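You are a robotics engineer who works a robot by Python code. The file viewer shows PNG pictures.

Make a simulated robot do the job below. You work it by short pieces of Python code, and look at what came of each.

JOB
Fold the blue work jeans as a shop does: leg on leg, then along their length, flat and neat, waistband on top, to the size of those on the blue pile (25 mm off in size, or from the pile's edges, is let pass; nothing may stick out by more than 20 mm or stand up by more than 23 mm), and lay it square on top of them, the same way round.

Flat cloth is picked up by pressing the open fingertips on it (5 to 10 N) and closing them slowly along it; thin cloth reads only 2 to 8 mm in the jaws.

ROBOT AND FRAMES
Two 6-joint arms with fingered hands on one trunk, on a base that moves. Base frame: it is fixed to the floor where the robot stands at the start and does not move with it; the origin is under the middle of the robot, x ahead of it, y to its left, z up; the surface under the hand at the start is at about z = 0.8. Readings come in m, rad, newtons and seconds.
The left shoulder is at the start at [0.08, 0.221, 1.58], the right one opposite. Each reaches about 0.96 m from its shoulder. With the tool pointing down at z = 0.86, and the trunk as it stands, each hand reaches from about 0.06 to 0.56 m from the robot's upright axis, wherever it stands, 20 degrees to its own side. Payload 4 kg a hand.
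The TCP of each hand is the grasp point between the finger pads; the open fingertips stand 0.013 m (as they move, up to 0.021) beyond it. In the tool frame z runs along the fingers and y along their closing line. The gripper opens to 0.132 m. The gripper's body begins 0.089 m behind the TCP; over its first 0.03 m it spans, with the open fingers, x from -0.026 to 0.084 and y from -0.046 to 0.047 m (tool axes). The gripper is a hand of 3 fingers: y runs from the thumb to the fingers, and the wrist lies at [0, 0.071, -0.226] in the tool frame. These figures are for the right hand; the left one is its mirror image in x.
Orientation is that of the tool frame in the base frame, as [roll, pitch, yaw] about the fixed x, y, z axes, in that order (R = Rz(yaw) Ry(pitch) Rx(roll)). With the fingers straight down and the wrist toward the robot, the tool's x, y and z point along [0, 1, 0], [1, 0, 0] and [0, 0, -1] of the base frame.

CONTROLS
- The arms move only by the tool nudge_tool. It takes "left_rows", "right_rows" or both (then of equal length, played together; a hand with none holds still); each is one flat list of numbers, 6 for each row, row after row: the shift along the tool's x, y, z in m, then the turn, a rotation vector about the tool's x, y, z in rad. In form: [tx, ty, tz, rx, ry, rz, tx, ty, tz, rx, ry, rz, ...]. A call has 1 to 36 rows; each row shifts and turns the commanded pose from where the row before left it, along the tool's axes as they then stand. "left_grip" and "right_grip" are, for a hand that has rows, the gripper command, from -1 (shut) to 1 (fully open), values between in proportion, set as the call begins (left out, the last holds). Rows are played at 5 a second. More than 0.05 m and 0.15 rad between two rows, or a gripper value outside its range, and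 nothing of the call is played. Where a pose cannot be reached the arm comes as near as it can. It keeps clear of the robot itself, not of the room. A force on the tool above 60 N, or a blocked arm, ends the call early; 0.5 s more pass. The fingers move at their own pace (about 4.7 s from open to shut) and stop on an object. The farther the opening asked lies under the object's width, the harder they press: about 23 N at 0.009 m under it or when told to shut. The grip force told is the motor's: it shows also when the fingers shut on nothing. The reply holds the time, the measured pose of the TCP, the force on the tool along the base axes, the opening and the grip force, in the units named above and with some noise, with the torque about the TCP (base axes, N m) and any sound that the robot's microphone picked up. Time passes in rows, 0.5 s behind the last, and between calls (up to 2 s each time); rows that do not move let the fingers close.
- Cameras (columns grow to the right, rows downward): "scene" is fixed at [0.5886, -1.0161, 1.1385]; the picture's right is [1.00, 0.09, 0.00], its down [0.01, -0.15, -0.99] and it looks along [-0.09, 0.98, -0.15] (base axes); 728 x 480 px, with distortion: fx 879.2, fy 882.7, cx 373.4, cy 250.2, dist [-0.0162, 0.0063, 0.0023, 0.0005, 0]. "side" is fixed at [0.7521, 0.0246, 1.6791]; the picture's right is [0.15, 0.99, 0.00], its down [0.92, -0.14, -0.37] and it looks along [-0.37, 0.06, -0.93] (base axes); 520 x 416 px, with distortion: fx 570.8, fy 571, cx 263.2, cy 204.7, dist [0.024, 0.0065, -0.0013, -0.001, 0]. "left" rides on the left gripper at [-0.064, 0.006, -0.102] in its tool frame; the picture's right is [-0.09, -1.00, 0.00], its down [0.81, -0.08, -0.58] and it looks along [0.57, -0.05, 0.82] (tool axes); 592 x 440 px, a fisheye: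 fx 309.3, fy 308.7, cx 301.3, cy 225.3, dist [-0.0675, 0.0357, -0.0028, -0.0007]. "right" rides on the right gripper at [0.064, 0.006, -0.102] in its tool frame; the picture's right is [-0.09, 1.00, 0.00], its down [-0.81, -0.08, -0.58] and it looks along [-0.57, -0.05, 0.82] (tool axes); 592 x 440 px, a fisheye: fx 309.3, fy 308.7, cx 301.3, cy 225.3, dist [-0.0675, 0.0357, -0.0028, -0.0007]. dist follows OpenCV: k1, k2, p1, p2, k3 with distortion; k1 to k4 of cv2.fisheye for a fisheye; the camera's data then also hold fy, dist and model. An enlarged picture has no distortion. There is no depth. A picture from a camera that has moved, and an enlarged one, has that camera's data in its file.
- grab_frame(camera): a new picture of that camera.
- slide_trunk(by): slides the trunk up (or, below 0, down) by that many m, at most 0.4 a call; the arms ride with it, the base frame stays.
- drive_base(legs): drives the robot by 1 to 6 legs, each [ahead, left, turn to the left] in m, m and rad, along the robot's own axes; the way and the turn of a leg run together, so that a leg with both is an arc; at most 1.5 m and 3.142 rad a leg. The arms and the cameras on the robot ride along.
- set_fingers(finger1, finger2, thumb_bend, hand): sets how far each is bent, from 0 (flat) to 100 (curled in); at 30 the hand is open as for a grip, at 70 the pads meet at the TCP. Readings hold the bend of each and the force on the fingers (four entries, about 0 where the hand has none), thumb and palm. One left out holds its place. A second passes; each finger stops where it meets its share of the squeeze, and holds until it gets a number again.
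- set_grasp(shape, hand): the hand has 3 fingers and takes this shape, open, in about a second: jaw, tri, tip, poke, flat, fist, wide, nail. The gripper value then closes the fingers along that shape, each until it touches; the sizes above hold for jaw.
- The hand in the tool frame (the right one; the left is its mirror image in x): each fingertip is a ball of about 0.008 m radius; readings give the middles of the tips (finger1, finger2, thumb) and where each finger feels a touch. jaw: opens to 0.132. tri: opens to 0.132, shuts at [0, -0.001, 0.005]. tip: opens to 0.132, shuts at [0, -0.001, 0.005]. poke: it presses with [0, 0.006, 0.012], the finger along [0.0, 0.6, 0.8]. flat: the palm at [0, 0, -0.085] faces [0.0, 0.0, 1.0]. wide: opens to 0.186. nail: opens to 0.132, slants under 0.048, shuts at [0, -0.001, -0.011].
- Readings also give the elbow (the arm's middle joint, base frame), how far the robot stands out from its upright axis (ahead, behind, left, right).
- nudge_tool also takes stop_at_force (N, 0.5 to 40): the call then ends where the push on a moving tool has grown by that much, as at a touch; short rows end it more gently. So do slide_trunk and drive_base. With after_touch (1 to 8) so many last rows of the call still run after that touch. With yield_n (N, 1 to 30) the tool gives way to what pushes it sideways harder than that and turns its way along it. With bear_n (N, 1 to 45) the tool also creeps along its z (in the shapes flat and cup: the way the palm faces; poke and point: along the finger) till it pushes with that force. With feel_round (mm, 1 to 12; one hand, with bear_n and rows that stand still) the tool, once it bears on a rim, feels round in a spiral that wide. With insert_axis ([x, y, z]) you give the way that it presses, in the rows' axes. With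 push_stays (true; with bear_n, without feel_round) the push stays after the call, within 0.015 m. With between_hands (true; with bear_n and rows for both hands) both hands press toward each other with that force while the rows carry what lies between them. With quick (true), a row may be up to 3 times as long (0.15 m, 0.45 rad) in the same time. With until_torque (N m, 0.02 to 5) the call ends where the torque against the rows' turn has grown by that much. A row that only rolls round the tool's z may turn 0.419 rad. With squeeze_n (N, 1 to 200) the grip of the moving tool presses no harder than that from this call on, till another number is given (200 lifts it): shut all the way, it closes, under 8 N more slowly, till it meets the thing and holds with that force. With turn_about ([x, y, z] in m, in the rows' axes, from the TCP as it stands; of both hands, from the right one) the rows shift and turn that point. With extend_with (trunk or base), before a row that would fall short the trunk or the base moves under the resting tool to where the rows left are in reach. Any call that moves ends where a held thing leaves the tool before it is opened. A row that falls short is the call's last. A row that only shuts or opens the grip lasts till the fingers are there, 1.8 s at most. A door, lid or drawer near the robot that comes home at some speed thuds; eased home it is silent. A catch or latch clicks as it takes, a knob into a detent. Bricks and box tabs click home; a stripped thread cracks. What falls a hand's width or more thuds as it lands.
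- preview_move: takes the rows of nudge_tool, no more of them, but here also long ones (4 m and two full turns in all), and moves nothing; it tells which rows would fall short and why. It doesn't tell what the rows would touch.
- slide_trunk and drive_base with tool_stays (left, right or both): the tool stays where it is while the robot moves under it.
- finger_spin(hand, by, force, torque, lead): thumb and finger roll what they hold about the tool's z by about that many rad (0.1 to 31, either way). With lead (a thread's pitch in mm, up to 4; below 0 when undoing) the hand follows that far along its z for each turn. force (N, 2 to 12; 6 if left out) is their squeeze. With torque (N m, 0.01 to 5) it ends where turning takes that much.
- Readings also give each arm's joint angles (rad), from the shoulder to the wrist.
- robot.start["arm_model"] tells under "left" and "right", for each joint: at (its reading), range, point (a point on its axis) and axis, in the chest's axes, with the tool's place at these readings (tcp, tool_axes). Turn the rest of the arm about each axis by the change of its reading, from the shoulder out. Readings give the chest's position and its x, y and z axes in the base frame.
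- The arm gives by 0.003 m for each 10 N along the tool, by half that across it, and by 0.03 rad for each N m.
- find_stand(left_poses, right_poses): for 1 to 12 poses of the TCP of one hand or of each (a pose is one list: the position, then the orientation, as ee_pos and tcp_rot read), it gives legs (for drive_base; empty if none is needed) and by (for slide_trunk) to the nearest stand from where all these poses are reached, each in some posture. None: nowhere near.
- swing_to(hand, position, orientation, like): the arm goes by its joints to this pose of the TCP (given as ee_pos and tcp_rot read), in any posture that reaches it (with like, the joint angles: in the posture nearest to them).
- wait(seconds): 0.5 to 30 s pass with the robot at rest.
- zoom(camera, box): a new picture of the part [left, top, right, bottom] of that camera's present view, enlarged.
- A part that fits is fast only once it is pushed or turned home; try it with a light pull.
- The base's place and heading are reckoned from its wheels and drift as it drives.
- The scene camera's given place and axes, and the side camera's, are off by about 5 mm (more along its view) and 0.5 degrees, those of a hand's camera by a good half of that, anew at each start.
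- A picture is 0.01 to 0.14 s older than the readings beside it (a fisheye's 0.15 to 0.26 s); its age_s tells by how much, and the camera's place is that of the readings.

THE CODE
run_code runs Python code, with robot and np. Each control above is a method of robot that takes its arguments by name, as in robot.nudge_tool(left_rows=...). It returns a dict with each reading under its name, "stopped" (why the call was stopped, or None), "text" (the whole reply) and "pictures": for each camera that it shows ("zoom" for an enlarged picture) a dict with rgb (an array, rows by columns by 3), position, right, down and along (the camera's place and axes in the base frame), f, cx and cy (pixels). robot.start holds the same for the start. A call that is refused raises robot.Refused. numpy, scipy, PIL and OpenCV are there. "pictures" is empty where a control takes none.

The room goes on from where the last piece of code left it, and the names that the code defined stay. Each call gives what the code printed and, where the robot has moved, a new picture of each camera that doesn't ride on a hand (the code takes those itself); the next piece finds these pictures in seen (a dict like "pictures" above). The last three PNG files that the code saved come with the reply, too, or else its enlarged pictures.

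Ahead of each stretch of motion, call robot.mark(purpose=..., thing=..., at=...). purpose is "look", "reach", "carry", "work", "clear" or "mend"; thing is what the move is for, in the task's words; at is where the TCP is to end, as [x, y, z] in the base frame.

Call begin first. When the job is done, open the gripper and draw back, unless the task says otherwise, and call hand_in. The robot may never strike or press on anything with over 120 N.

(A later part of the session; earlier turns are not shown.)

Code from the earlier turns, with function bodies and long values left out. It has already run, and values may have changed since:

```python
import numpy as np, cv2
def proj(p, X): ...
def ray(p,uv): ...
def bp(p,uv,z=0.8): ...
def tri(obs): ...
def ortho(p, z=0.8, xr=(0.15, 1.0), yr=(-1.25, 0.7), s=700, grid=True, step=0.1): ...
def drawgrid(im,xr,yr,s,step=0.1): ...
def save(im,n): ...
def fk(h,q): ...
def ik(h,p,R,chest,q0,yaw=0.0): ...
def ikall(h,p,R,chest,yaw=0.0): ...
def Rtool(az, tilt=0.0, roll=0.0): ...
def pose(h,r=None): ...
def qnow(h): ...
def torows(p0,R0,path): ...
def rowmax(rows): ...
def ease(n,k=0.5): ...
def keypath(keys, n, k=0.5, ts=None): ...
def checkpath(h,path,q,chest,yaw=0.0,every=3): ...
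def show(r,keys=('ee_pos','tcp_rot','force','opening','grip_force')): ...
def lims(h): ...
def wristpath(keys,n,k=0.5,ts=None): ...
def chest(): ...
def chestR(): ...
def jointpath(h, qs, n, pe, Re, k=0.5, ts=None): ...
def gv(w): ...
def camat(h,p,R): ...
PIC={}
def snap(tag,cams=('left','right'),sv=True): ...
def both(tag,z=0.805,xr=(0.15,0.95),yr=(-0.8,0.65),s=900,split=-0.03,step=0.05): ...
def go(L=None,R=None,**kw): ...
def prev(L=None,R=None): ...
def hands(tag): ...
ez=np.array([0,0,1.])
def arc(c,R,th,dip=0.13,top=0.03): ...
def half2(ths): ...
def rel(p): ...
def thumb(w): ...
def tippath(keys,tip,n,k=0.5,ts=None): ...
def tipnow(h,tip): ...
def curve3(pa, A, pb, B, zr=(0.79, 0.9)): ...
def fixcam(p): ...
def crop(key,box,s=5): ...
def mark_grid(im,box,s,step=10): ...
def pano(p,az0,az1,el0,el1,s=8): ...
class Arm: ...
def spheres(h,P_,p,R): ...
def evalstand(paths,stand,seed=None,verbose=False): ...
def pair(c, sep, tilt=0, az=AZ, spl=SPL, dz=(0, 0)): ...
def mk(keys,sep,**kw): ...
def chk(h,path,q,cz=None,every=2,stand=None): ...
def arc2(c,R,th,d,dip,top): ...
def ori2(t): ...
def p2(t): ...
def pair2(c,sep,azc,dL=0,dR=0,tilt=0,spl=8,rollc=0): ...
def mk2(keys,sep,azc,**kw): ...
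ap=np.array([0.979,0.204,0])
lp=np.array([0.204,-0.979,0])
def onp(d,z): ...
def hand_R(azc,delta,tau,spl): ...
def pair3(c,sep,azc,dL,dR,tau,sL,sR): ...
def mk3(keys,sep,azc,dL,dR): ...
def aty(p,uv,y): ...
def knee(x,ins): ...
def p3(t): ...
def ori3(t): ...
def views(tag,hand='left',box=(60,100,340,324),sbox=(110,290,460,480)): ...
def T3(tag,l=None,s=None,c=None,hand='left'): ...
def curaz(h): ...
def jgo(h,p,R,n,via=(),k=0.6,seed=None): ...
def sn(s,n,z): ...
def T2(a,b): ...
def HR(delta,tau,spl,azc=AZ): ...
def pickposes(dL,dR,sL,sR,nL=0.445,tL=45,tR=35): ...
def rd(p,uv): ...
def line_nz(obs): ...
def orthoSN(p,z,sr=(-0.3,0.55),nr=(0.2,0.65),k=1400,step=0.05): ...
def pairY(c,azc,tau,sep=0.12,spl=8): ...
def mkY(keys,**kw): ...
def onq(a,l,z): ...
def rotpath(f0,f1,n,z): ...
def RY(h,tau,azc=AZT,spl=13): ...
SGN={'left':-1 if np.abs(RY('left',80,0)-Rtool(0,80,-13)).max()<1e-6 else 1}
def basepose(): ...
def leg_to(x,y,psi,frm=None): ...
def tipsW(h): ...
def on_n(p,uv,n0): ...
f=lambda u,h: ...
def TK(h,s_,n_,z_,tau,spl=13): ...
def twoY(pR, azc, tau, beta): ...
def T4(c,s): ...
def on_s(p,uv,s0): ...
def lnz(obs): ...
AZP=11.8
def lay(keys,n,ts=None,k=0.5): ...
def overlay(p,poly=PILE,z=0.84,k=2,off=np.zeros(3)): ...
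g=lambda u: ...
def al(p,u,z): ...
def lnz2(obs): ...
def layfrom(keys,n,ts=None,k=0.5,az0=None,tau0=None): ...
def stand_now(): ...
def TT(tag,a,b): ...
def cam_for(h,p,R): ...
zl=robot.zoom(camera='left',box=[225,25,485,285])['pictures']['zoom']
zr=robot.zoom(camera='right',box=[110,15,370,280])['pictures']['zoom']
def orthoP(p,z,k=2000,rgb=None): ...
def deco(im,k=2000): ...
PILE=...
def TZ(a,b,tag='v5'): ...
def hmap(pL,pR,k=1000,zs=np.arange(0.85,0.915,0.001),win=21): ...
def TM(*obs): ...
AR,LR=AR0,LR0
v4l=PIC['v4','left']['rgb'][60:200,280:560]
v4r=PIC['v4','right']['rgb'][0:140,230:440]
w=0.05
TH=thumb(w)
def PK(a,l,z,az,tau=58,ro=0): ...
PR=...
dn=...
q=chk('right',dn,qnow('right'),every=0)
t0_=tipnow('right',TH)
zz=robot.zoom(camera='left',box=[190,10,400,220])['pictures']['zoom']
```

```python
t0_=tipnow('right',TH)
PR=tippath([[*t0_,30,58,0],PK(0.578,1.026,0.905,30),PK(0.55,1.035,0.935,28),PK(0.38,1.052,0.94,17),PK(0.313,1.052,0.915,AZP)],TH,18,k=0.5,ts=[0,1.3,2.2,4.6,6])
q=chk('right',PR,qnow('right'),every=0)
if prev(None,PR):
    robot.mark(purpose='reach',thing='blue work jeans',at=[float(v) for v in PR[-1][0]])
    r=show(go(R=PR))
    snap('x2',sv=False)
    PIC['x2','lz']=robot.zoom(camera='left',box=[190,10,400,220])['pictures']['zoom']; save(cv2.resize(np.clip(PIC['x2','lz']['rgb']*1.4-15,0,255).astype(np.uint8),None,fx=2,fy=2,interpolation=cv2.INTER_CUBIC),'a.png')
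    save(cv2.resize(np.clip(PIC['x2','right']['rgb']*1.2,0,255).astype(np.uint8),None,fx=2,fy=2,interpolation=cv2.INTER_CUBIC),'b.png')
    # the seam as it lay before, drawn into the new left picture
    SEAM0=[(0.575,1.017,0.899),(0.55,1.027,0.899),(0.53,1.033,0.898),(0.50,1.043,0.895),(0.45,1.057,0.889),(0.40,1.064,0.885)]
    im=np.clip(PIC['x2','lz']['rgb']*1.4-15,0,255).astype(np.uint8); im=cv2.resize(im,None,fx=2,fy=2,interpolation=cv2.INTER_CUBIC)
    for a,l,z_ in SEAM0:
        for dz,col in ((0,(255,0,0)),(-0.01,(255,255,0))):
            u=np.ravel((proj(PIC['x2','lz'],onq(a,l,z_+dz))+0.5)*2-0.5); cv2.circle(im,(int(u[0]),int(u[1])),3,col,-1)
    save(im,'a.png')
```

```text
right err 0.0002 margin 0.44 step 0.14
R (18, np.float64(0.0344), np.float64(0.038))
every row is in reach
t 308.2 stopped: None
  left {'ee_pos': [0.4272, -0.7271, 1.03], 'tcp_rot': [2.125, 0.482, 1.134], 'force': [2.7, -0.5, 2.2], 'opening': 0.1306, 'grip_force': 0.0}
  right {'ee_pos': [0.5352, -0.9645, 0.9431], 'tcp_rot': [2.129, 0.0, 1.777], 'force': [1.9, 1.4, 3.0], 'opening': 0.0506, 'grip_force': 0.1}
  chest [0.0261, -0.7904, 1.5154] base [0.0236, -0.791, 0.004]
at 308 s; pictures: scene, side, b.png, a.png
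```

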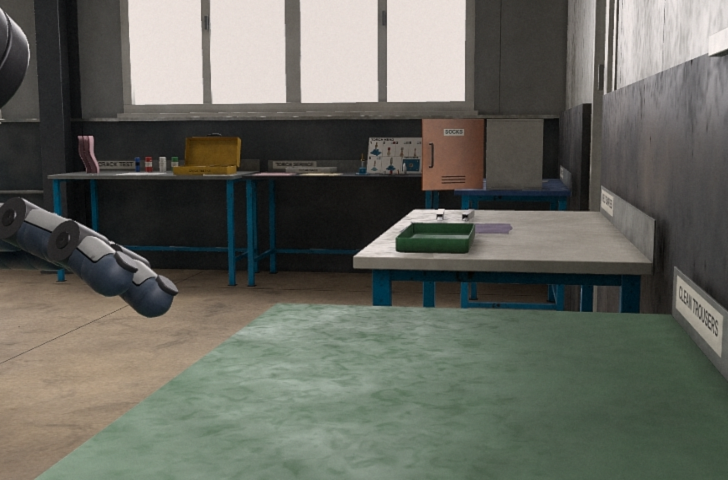

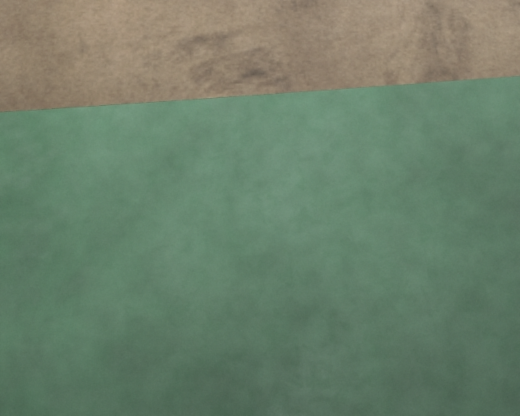

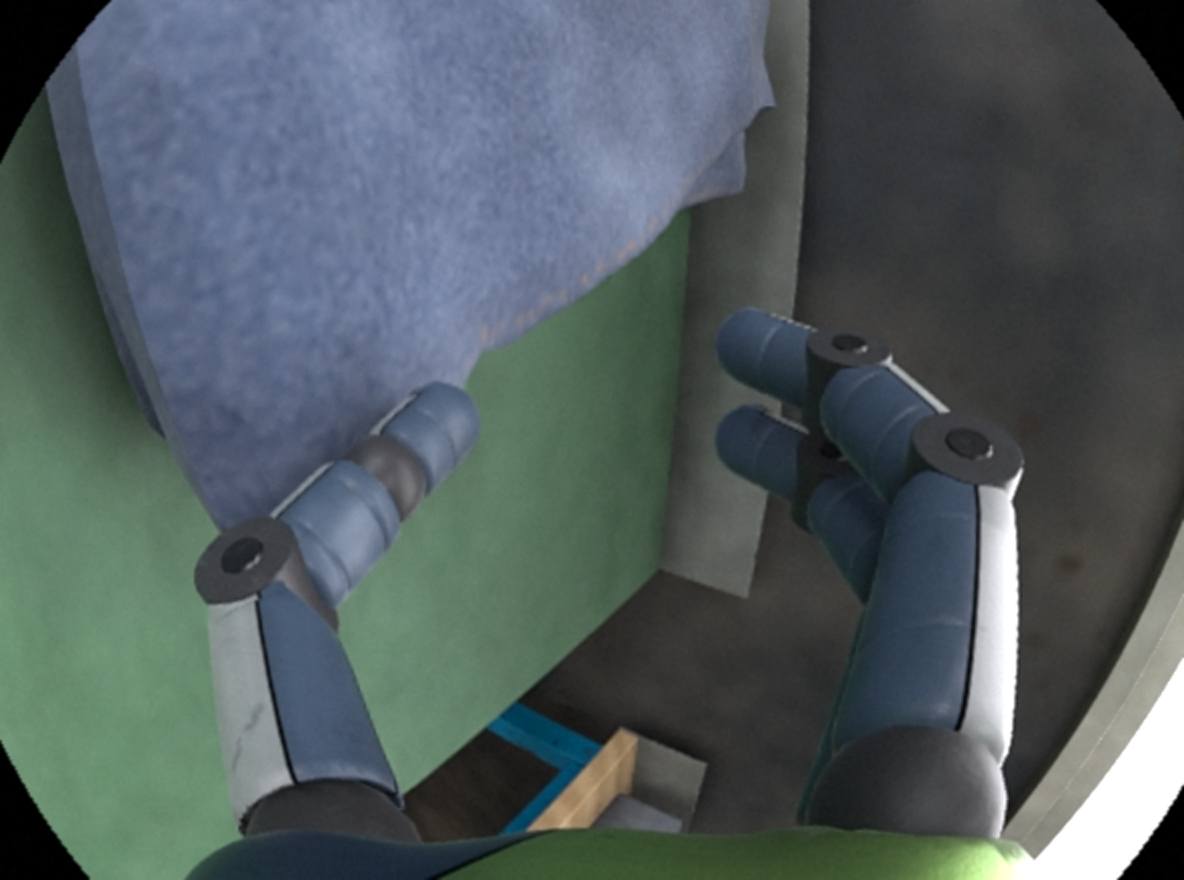

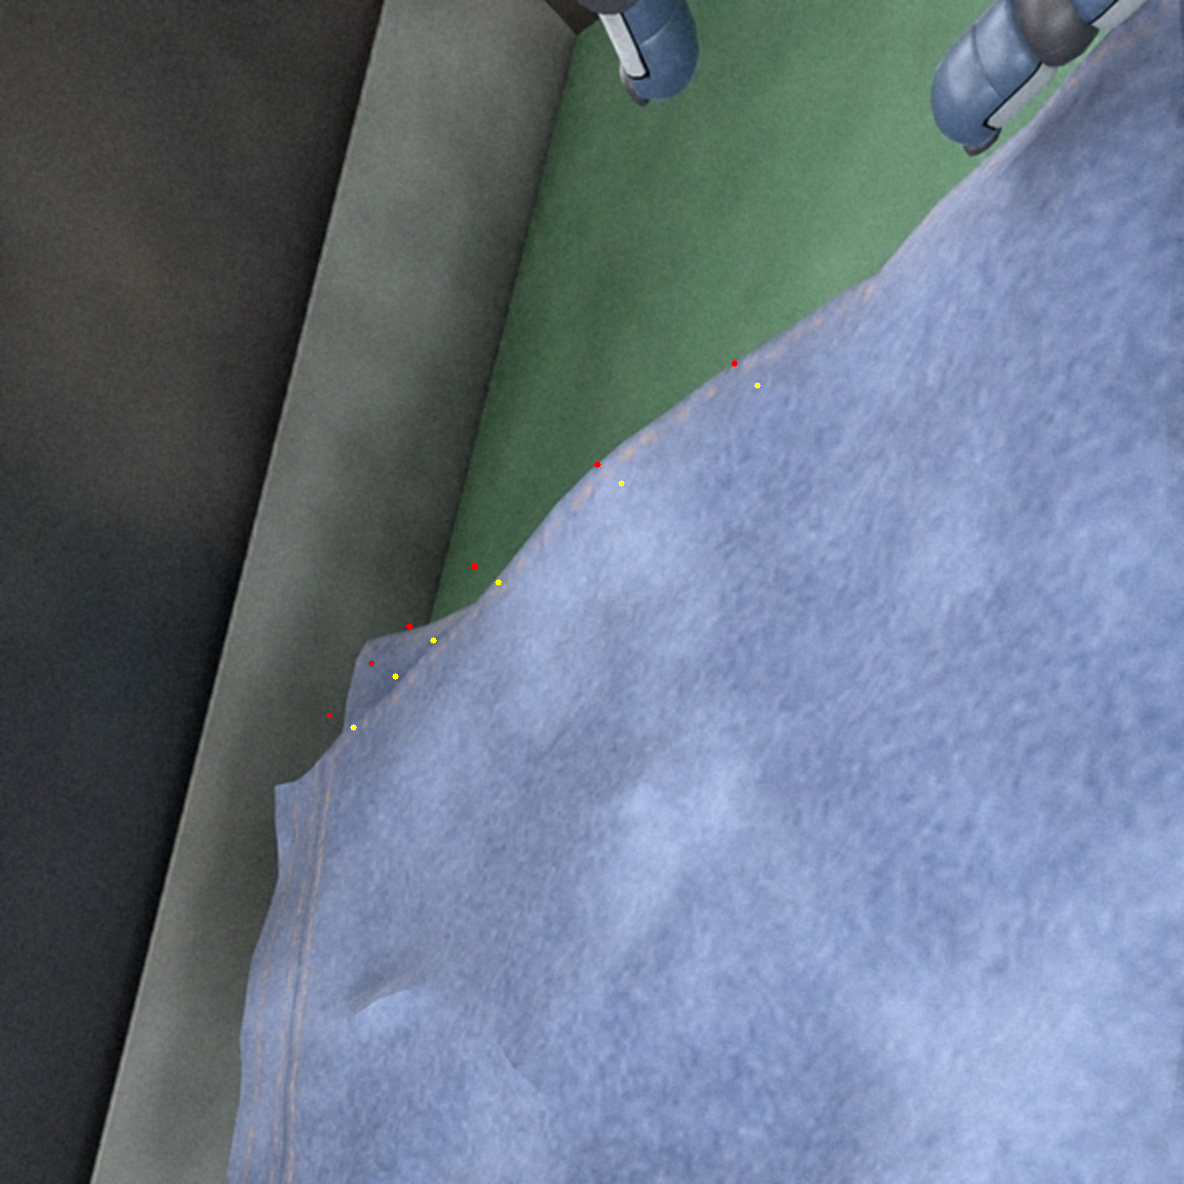

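```python
t0_=tipnow('right',TH)
dn=tippath([[*t0_,AZP,58,0],PK(0.319,1.050,0.900,AZP),PK(0.319,1.050,0.858,AZP)],TH,11,k=0.01,ts=[0,1,3.6])
robot.mark(purpose='work',thing='blue work jeans',at=[float(v) for v in dn[-3][0]])
r=show(go(R=dn,stop_at_force=9))
t0_=tipnow('right',TH); print(t0_@ap,t0_@lp,t0_[2]); zp=t0_[2]
snap('x3',sv=False)
PR=[pose('right')]*3+tippath([[*t0_,AZP,58,0],PK(0.319,1.050,0.905,AZP),PK(0.319,1.02,0.922,AZP),PK(0.319,0.975,0.913,AZP)],TH,10,k=0.5,ts=[0,1.5,2.5,3.6])
robot.mark(purpose='reach',thing='blue work jeans',at=[float(v) for v in PR[-1][0]])
r=show(go(R=PR))
snap('x4',sv=False)
def dots(p,pts,k=2,gain=1.3):
    im=cv2.resize(np.clip(p['rgb']*gain-10,0,255).astype(np.uint8),None,fx=k,fy=k,interpolation=cv2.INTER_CUBIC)
    for a,l,z_ in pts:
        for dz,col in ((0,(255,0,0)),(-0.01,(255,255,0))):
            u=np.ravel((proj(p,onq(a,l,z_+dz))+0.5)*k-0.5); cv2.circle(im,(int(u[0]),int(u[1])),3,col,-1)
    return im
FB0=[(0.277,1.073,0.894),(0.265,1.073,0.882)]
save(dots(PIC['x4','left'],FB0),'a.png'); save(dots(PIC['x4','right'],FB0),'b.png'); save(dots(PIC['x3','right'],FB0),'c.png')
```

```text
t 311.1 stopped: stopped in row 11 (right hand): the force on the tool changed by as much as was asked; the commanded pose now lies on the row's line, as far along as the tool got
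  left {'ee_pos': [0.4273, -0.7269, 1.0299], 'tcp_rot': [2.127, 0.483, 1.135], 'force': [2.9, -0.9, 2.3], 'opening': 0.1306, 'grip_force': 0.2}
  right {'ee_pos': [0.5405, -0.9595, 0.9027], 'tcp_rot': [2.131, 0.0, 1.777], 'force': [1.8, 1.5, 9.6], 'opening': 0.0486, 'grip_force': 0.1}
  chest [0.0262, -0.7901, 1.5154] base [0.0237, -0.791, 0.004]
0.319157061534478 1.0496234402028048 0.8715058908531559
t 314.2 stopped: None
  left {'ee_pos': [0.4274, -0.7269, 1.03], 'tcp_rot': [2.127, 0.483, 1.135], 'force': [2.9, -0.7, 1.9], 'opening': 0.1306, 'grip_force': 0.1}
  right {'ee_pos': [0.5251, -0.8866, 0.9421], 'tcp_rot': [2.128, 0.001, 1.775], 'force': [1.3, 1.4, 3.7], 'opening': 0.0506, 'grip_force': 0.0}
  chest [0.0263, -0.7901, 1.5154] base [0.0236, -0.791, 0.004]
at 314 s; pictures: scene, side, a.png, b.png, c.png
```

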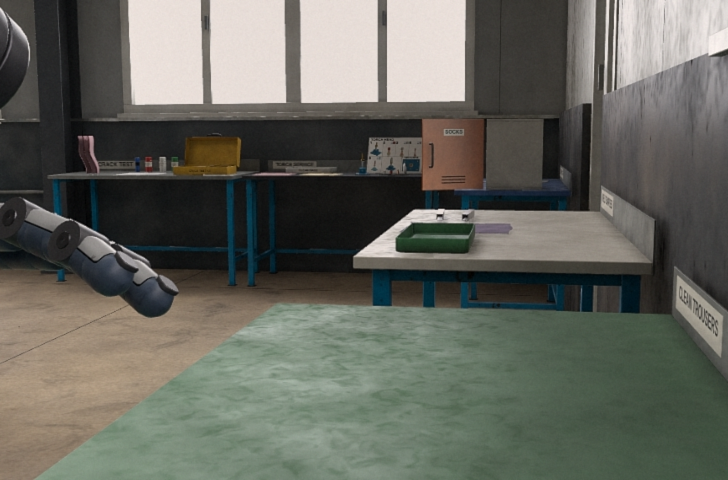

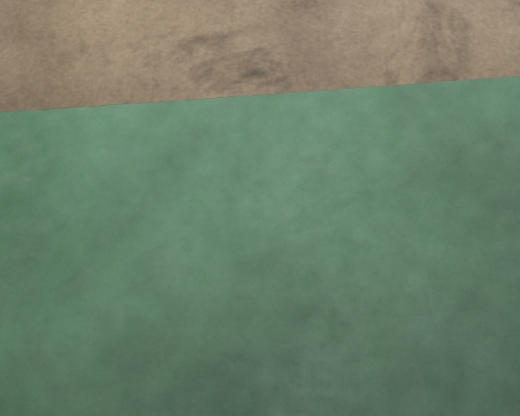

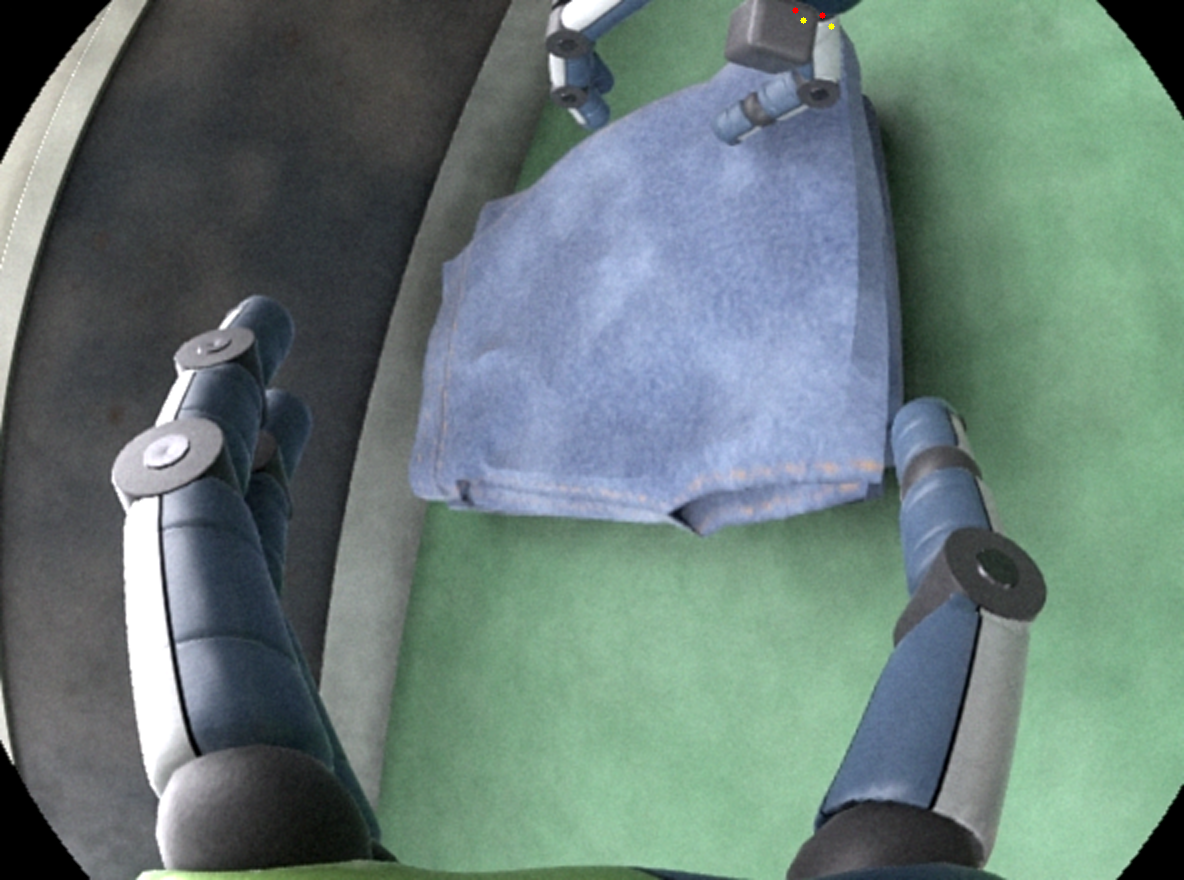

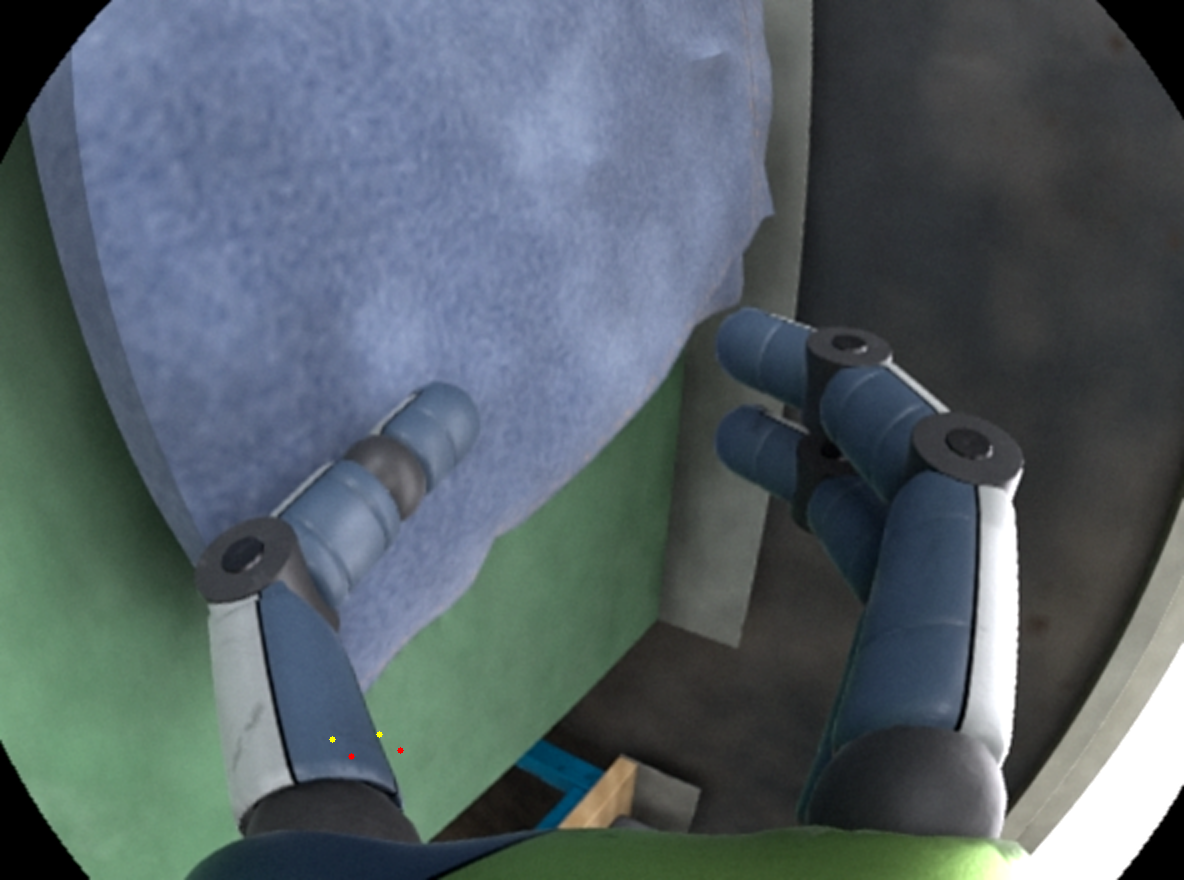

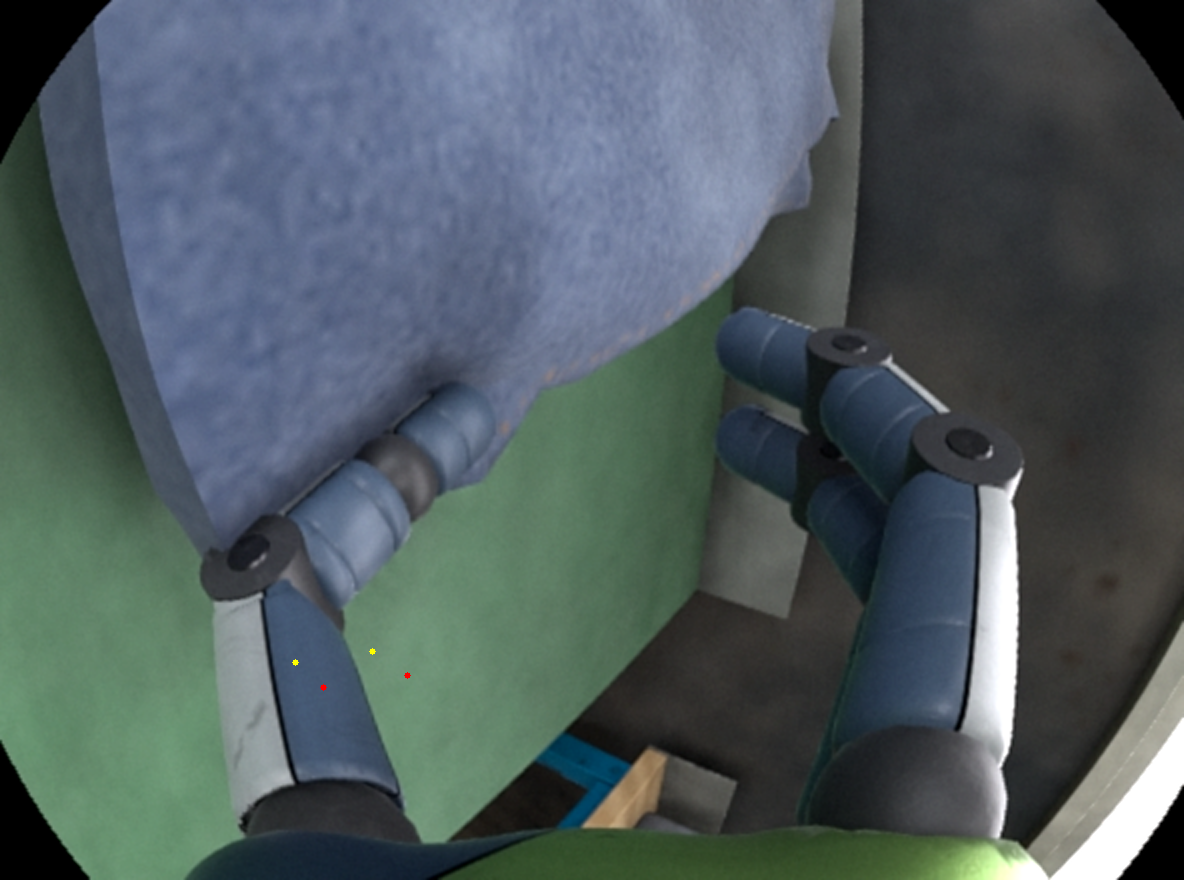

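```python
t0_=tipnow('right',TH)
keys=[[*t0_,AZP,58,0],PK(0.319,0.966,0.895,AZP),PK(0.319,0.966,0.8725,AZP),PK(0.320,0.9675,0.8715,AZP),PK(0.322,0.974,0.8715,AZP)]
PR=tippath(keys,TH,14,k=0.3,ts=[0,1.0,3.0,3.8,5.4])
robot.mark(purpose='work',thing='blue work jeans',at=[float(v) for v in PR[-1][0]])
r=show(go(R=PR))
t0_=tipnow('right',TH); print(t0_@ap,t0_@lp,t0_[2])
pr=pose('right')[0]; tR=onq(0.25,1.065,1.0)
PR=keypath([[*pr,AZP,58,0],[*(pr+ez*0.04),AZP,58,2*SGN['right']],[*tR,AZP,58,45*SGN['right']]],14,ts=[0,1,3])
if prev(None,PR):
    robot.mark(purpose='clear',thing='blue work jeans',at=[float(v) for v in tR])
    r=show(go(R=PR))
    snap('y0',sv=False)
    save(overlay(PIC['y0','left'],PILE),'a.png'); save(overlay(PIC['y0','right'],PILE),'b.png')
```

```text
t 317.5 stopped: None
  left {'ee_pos': [0.426, -0.726, 1.0304], 'tcp_rot': [2.124, 0.483, 1.134], 'force': [2.6, -0.8, 2.4], 'opening': 0.1306, 'grip_force': 0.1}
  right {'ee_pos': [0.5257, -0.882, 0.907], 'tcp_rot': [2.131, -0.006, 1.777], 'force': [-2.4, 7.5, 14.5], 'opening': 0.0493, 'grip_force': 0.1}
  chest [0.0242, -0.7889, 1.5154] base [0.0236, -0.791, 0.004]
0.32047771788344925 0.9705445713919507 0.8758064523454362
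R (14, np.float64(0.0204), np.float64(0.112))
every row is in reach
t 321.0 stopped: None
  left {'ee_pos': [0.4275, -0.7273, 1.03], 'tcp_rot': [2.127, 0.483, 1.135], 'force': [2.5, -0.3, 2.4], 'opening': 0.1306, 'grip_force': 0.0}
  right {'ee_pos': [0.4642, -0.9951, 0.9957], 'tcp_rot': [1.986, -0.38, 2.485], 'force': [2.8, 2.8, 2.4], 'opening': 0.0506, 'grip_force': 0.1}
  chest [0.0264, -0.7907, 1.5154] base [0.0236, -0.791, 0.004]
at 321 s; pictures: scene, side, a.png, b.png
```

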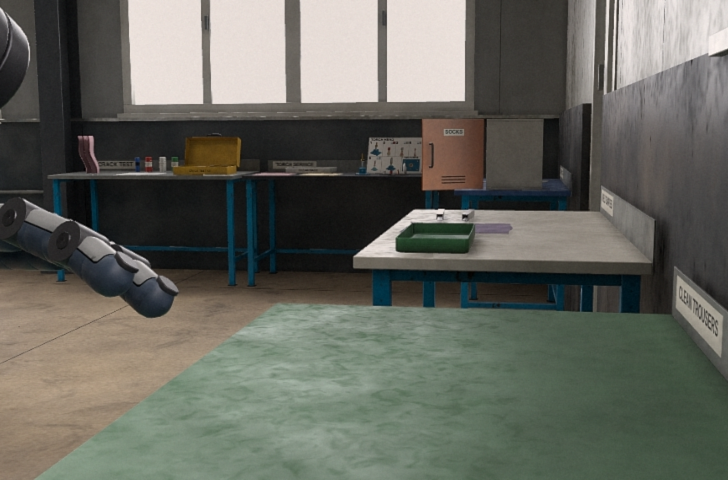

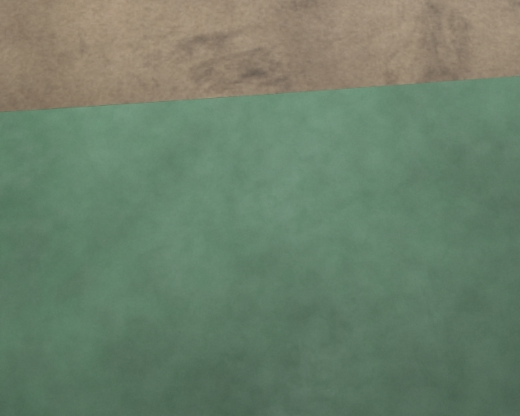

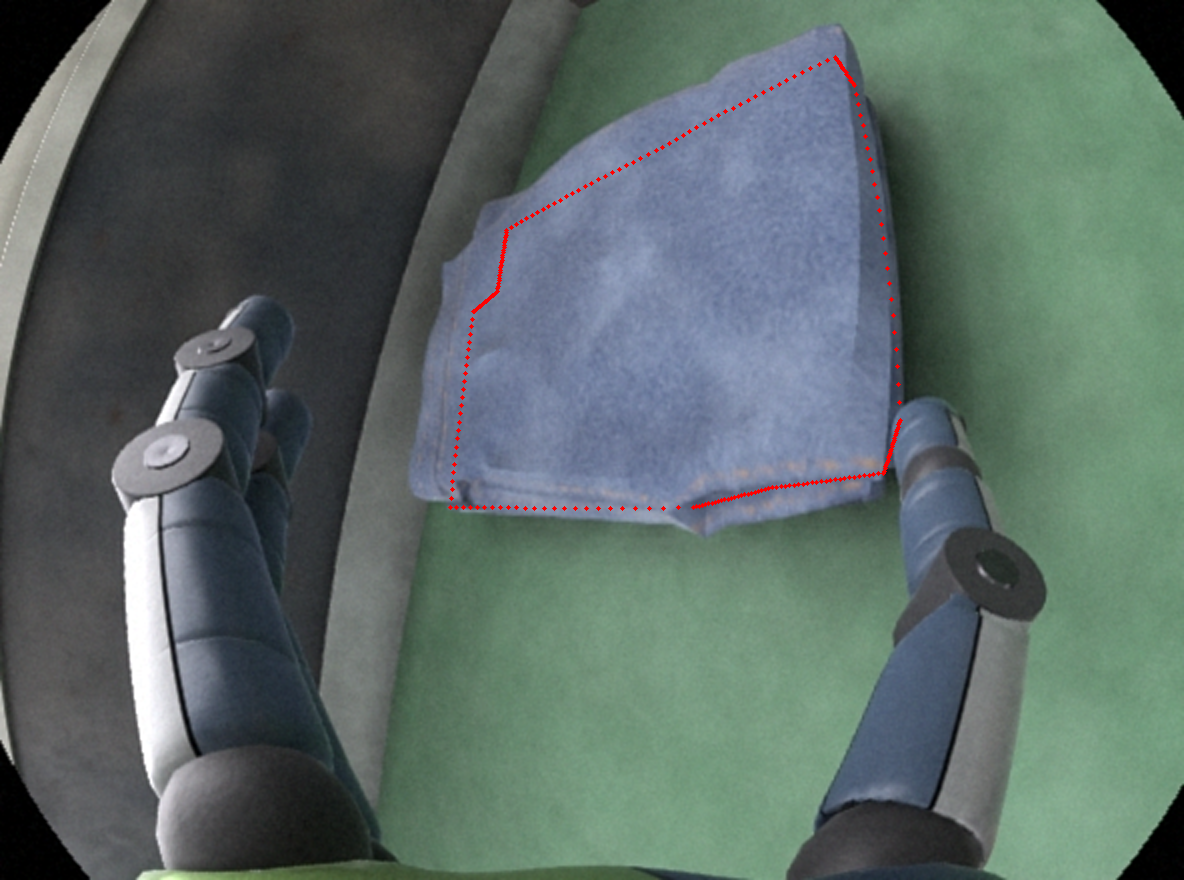

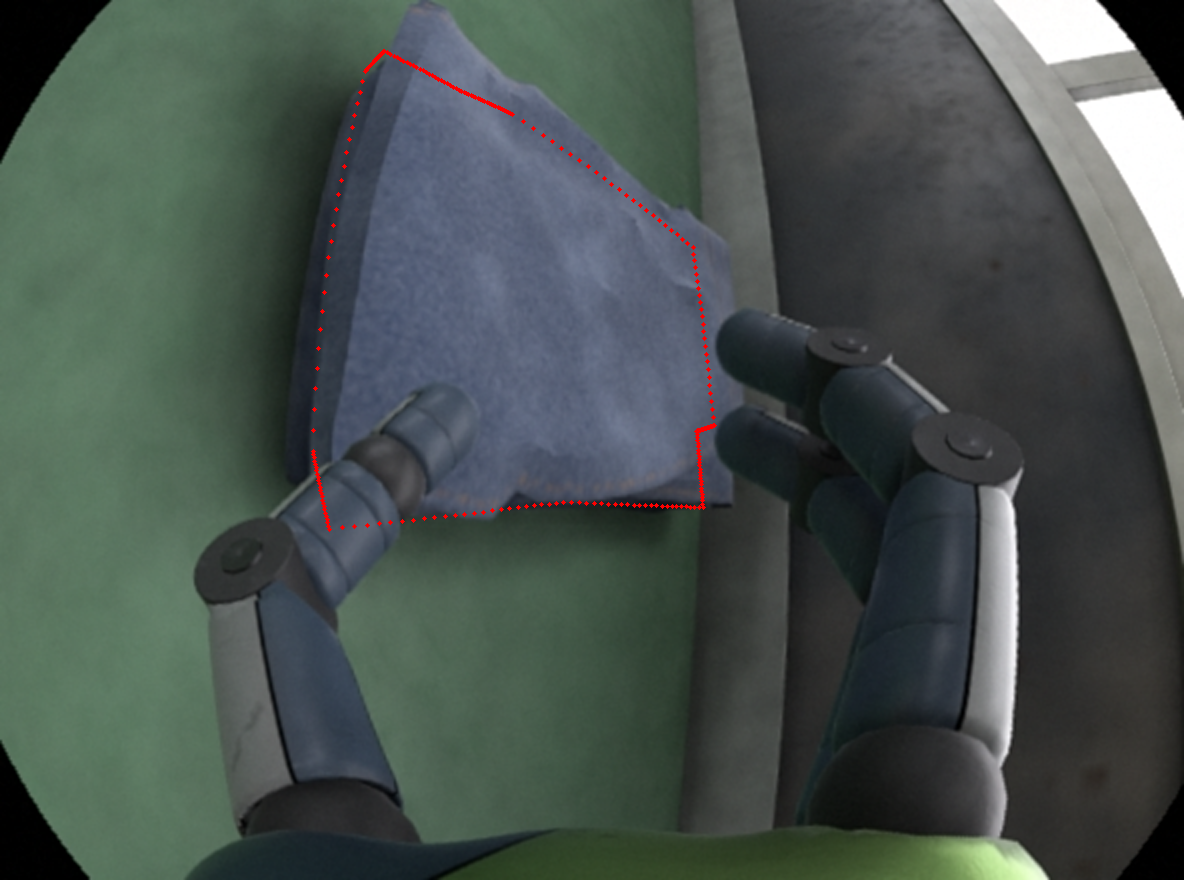

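```python
zl=robot.zoom(camera='left',box=[195,5,460,280])['pictures']['zoom']; zr=robot.zoom(camera='right',box=[125,0,390,270])['pictures']['zoom']
PIC['y0','lz'],PIC['y0','rz']=zl,zr
C,zs=hmap(zl,zr)
sc_=C[:,:,60:400,70:290].max(0).mean((1,2)); dyb=int(sc_.argmax()); print(np.round(sc_,2))
Cb=C[:,max(dyb-1,0):dyb+2].max(1); H=zs[Cb.argmax(0)]; Q=Cb.max(0)
print('    ',' '.join('%3d'%round(l*100) for l in np.arange(0.81,1.08,0.02)))
for a in np.arange(0.64,0.27,-0.02):
    i=int((AR[1]-a)*1000); print('%.2f'%a,' '.join(('%3d'%round(H[i,int((l-LR[0])*1000)]*1000-800) if Q[i,int((l-LR[0])*1000)]>0.42 else '  .') for l in np.arange(0.81,1.08,0.02)))
save(np.hstack([deco(orthoP(zl,0.885)),deco(orthoP(zr,0.885))]),'a.png')
zc=robot.zoom(camera='left',box=[300,210,450,290])['pictures']['zoom']; PIC['y0','lc']=zc
im=cv2.resize(np.clip(zc['rgb']*1.3-10,0,255).astype(np.uint8),None,fx=2,fy=2,interpolation=cv2.INTER_CUBIC)
for l,col in ((0.802,(255,0,0)),(0.782,(255,255,0))):
    for a in np.arange(0.27,0.5,0.005):
        u=np.ravel((proj(zc,onq(a,l,0.852))+0.5)*2-0.5); cv2.circle(im,(int(u[0]),int(u[1])),1,col,-1)
save(im,'b.png')
```

```text
[0.42 0.42 0.42 0.41 0.38 0.35 0.34 0.33 0.33]
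      81  83  85  87  89  91  93  95  97  99 101 103 105 107
0.64  74  64   .   .   .   .   .   .   .   .   .   .   .   .
0.62  71  66   .  72   .   .   .   .   .   .  54   .  57   .
0.60  70   .   .   .   .   .   .   .   .   .  99   .  59   .
0.58  71   .   .   .   .   .   .   .   .   .  99   .  63  79
0.56   .  55  57   .   .   .   .   .   .   .   .  68  73  73
0.54  55  71  71   .  74  89 113   .   .   . 103   .  70  71
0.52  55  68   .   .   .  85   .   .   .   .  66   .  73  74
0.50  56   .   .  73   .   .   .   .   .   .   .  87  88  77
0.48  66   .   .   .   .   .   .   .  82  83  83 115  88  80
0.46  61   .   .   .   .   .   .   .  82  83  83   .  87  82
0.44   .   .  72   .  80  80  83  84  82  83  83  86  84  83
0.42   .  72  71   .  80  81  81  85  82  83  84  85  83  82
0.40  63  71  71  85  81  81  81  82  83  83  84  84  80  79
0.38  67  71  70   .   .  81  81  82  82  83  84  85   .  77
0.36  67  72  70  73  79  81  81  82  82  83  84  85  92  76
0.34  71 104  72  73  80  81  82  83  83  86  86  86   .  74
0.32   .   .   .   .  82   .   .  85  86  88   .   .   .  74
0.30   .   .   .   .  85   .   .  86  86   .   .   .   .   .
0.28   .   .   .   .   .   .   .  87   .   .   .   .   .   .
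at 321 s; pictures: a.png, b.png
```

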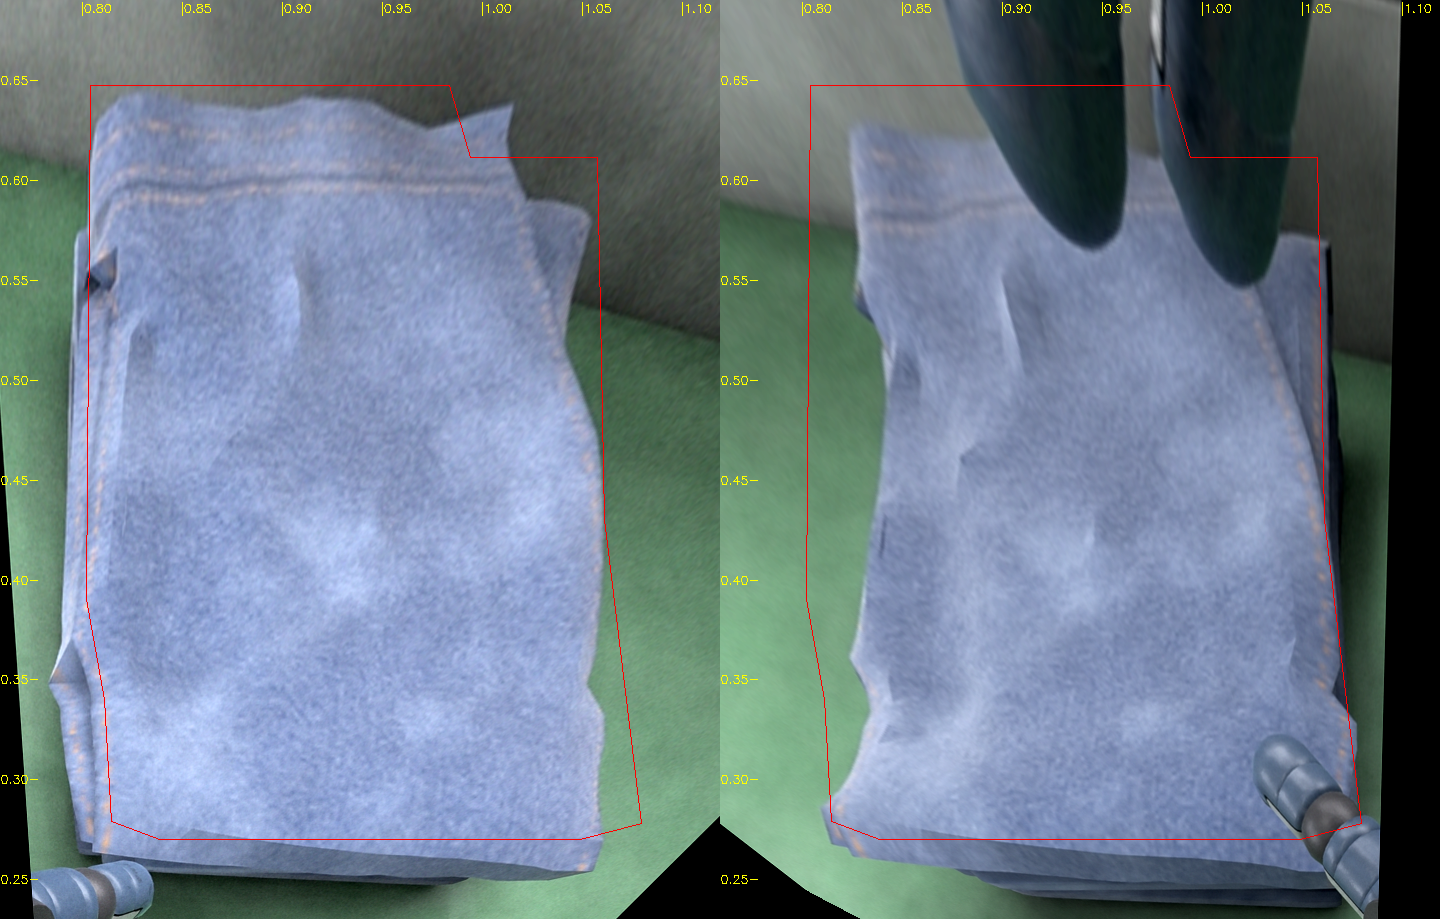

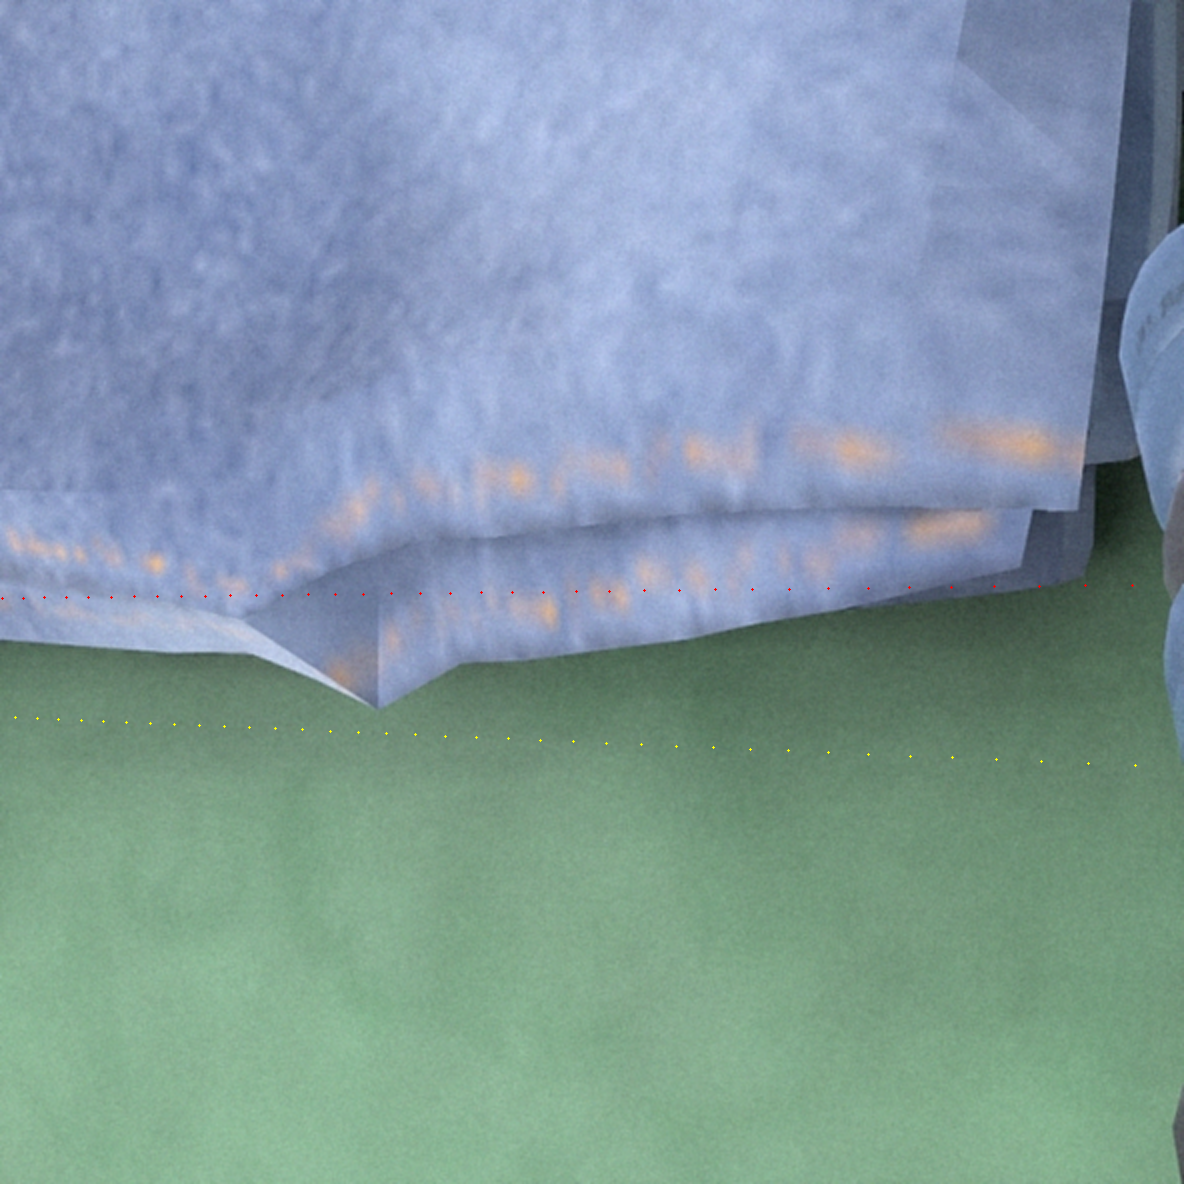

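```python
print('x4 fold front',[al(PIC['x4','right'],u,0.872) for u in [(28,120),(70,300),(130,450),(195,560)]], 'cam a',np.array(PIC['x4','right']['position'])@ap)
print('x2 fold front',[al(PIC['x2','right'],u,0.875) for u in [(48,90),(100,290),(165,440),(218,527)]])
print('C2',TM((('x0','right'),(512,356)),(('v5','lz'),(148,680)),(('v4','right'),(836,99))))
print('band v1',TM((('x0','right'),(504,243)),(('v5','lz'),(150,738))))
print('band v2',TM((('x0','right'),(546,42)),(('v5','lz'),(130,800))))
a_=robot.zoom(camera='left',box=[385,5,465,255])['pictures']['zoom']; b_=robot.zoom(camera='right',box=[130,0,230,260])['pictures']['zoom']
PIC['y0','la'],PIC['y0','ra']=a_,b_
ims=[]
for p_ in (a_,b_):
    im=cv2.resize(np.clip(p_['rgb']*1.5-10,0,255).astype(np.uint8),None,fx=2,fy=2,interpolation=cv2.INTER_CUBIC)
    for a,z_,col in ((0.270,0.838,(255,0,0)),(0.270,0.868,(0,255,0)),(0.250,0.868,(255,255,0))):
        for l in np.arange(0.80,1.09,0.01):
            u=np.ravel((proj(p_,onq(a,l,z_))+0.5)*2-0.5); cv2.circle(im,(int(u[0]),int(u[1])),2,col,-1)
    ims.append(im[:,300:900])
save(np.hstack(ims),'a.png')
```

```text
x4 fold front ['(0.266 0.888)', '(0.264 0.924)', '(0.263 0.958)', '(0.264 0.990)'] cam a 0.250128
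x2 fold front ['(0.265 0.962)', '(0.265 1.004)', '(0.265 1.039)', '(0.267 1.064)']
C2 a 0.628 l 1.008 z 0.889 e 0.0030
band v1 a 0.622 l 0.974 z 0.890 e 0.0009
band v2 a 0.594 l 0.926 z 0.918 e 0.0025
at 321 s; pictures: a.png
```

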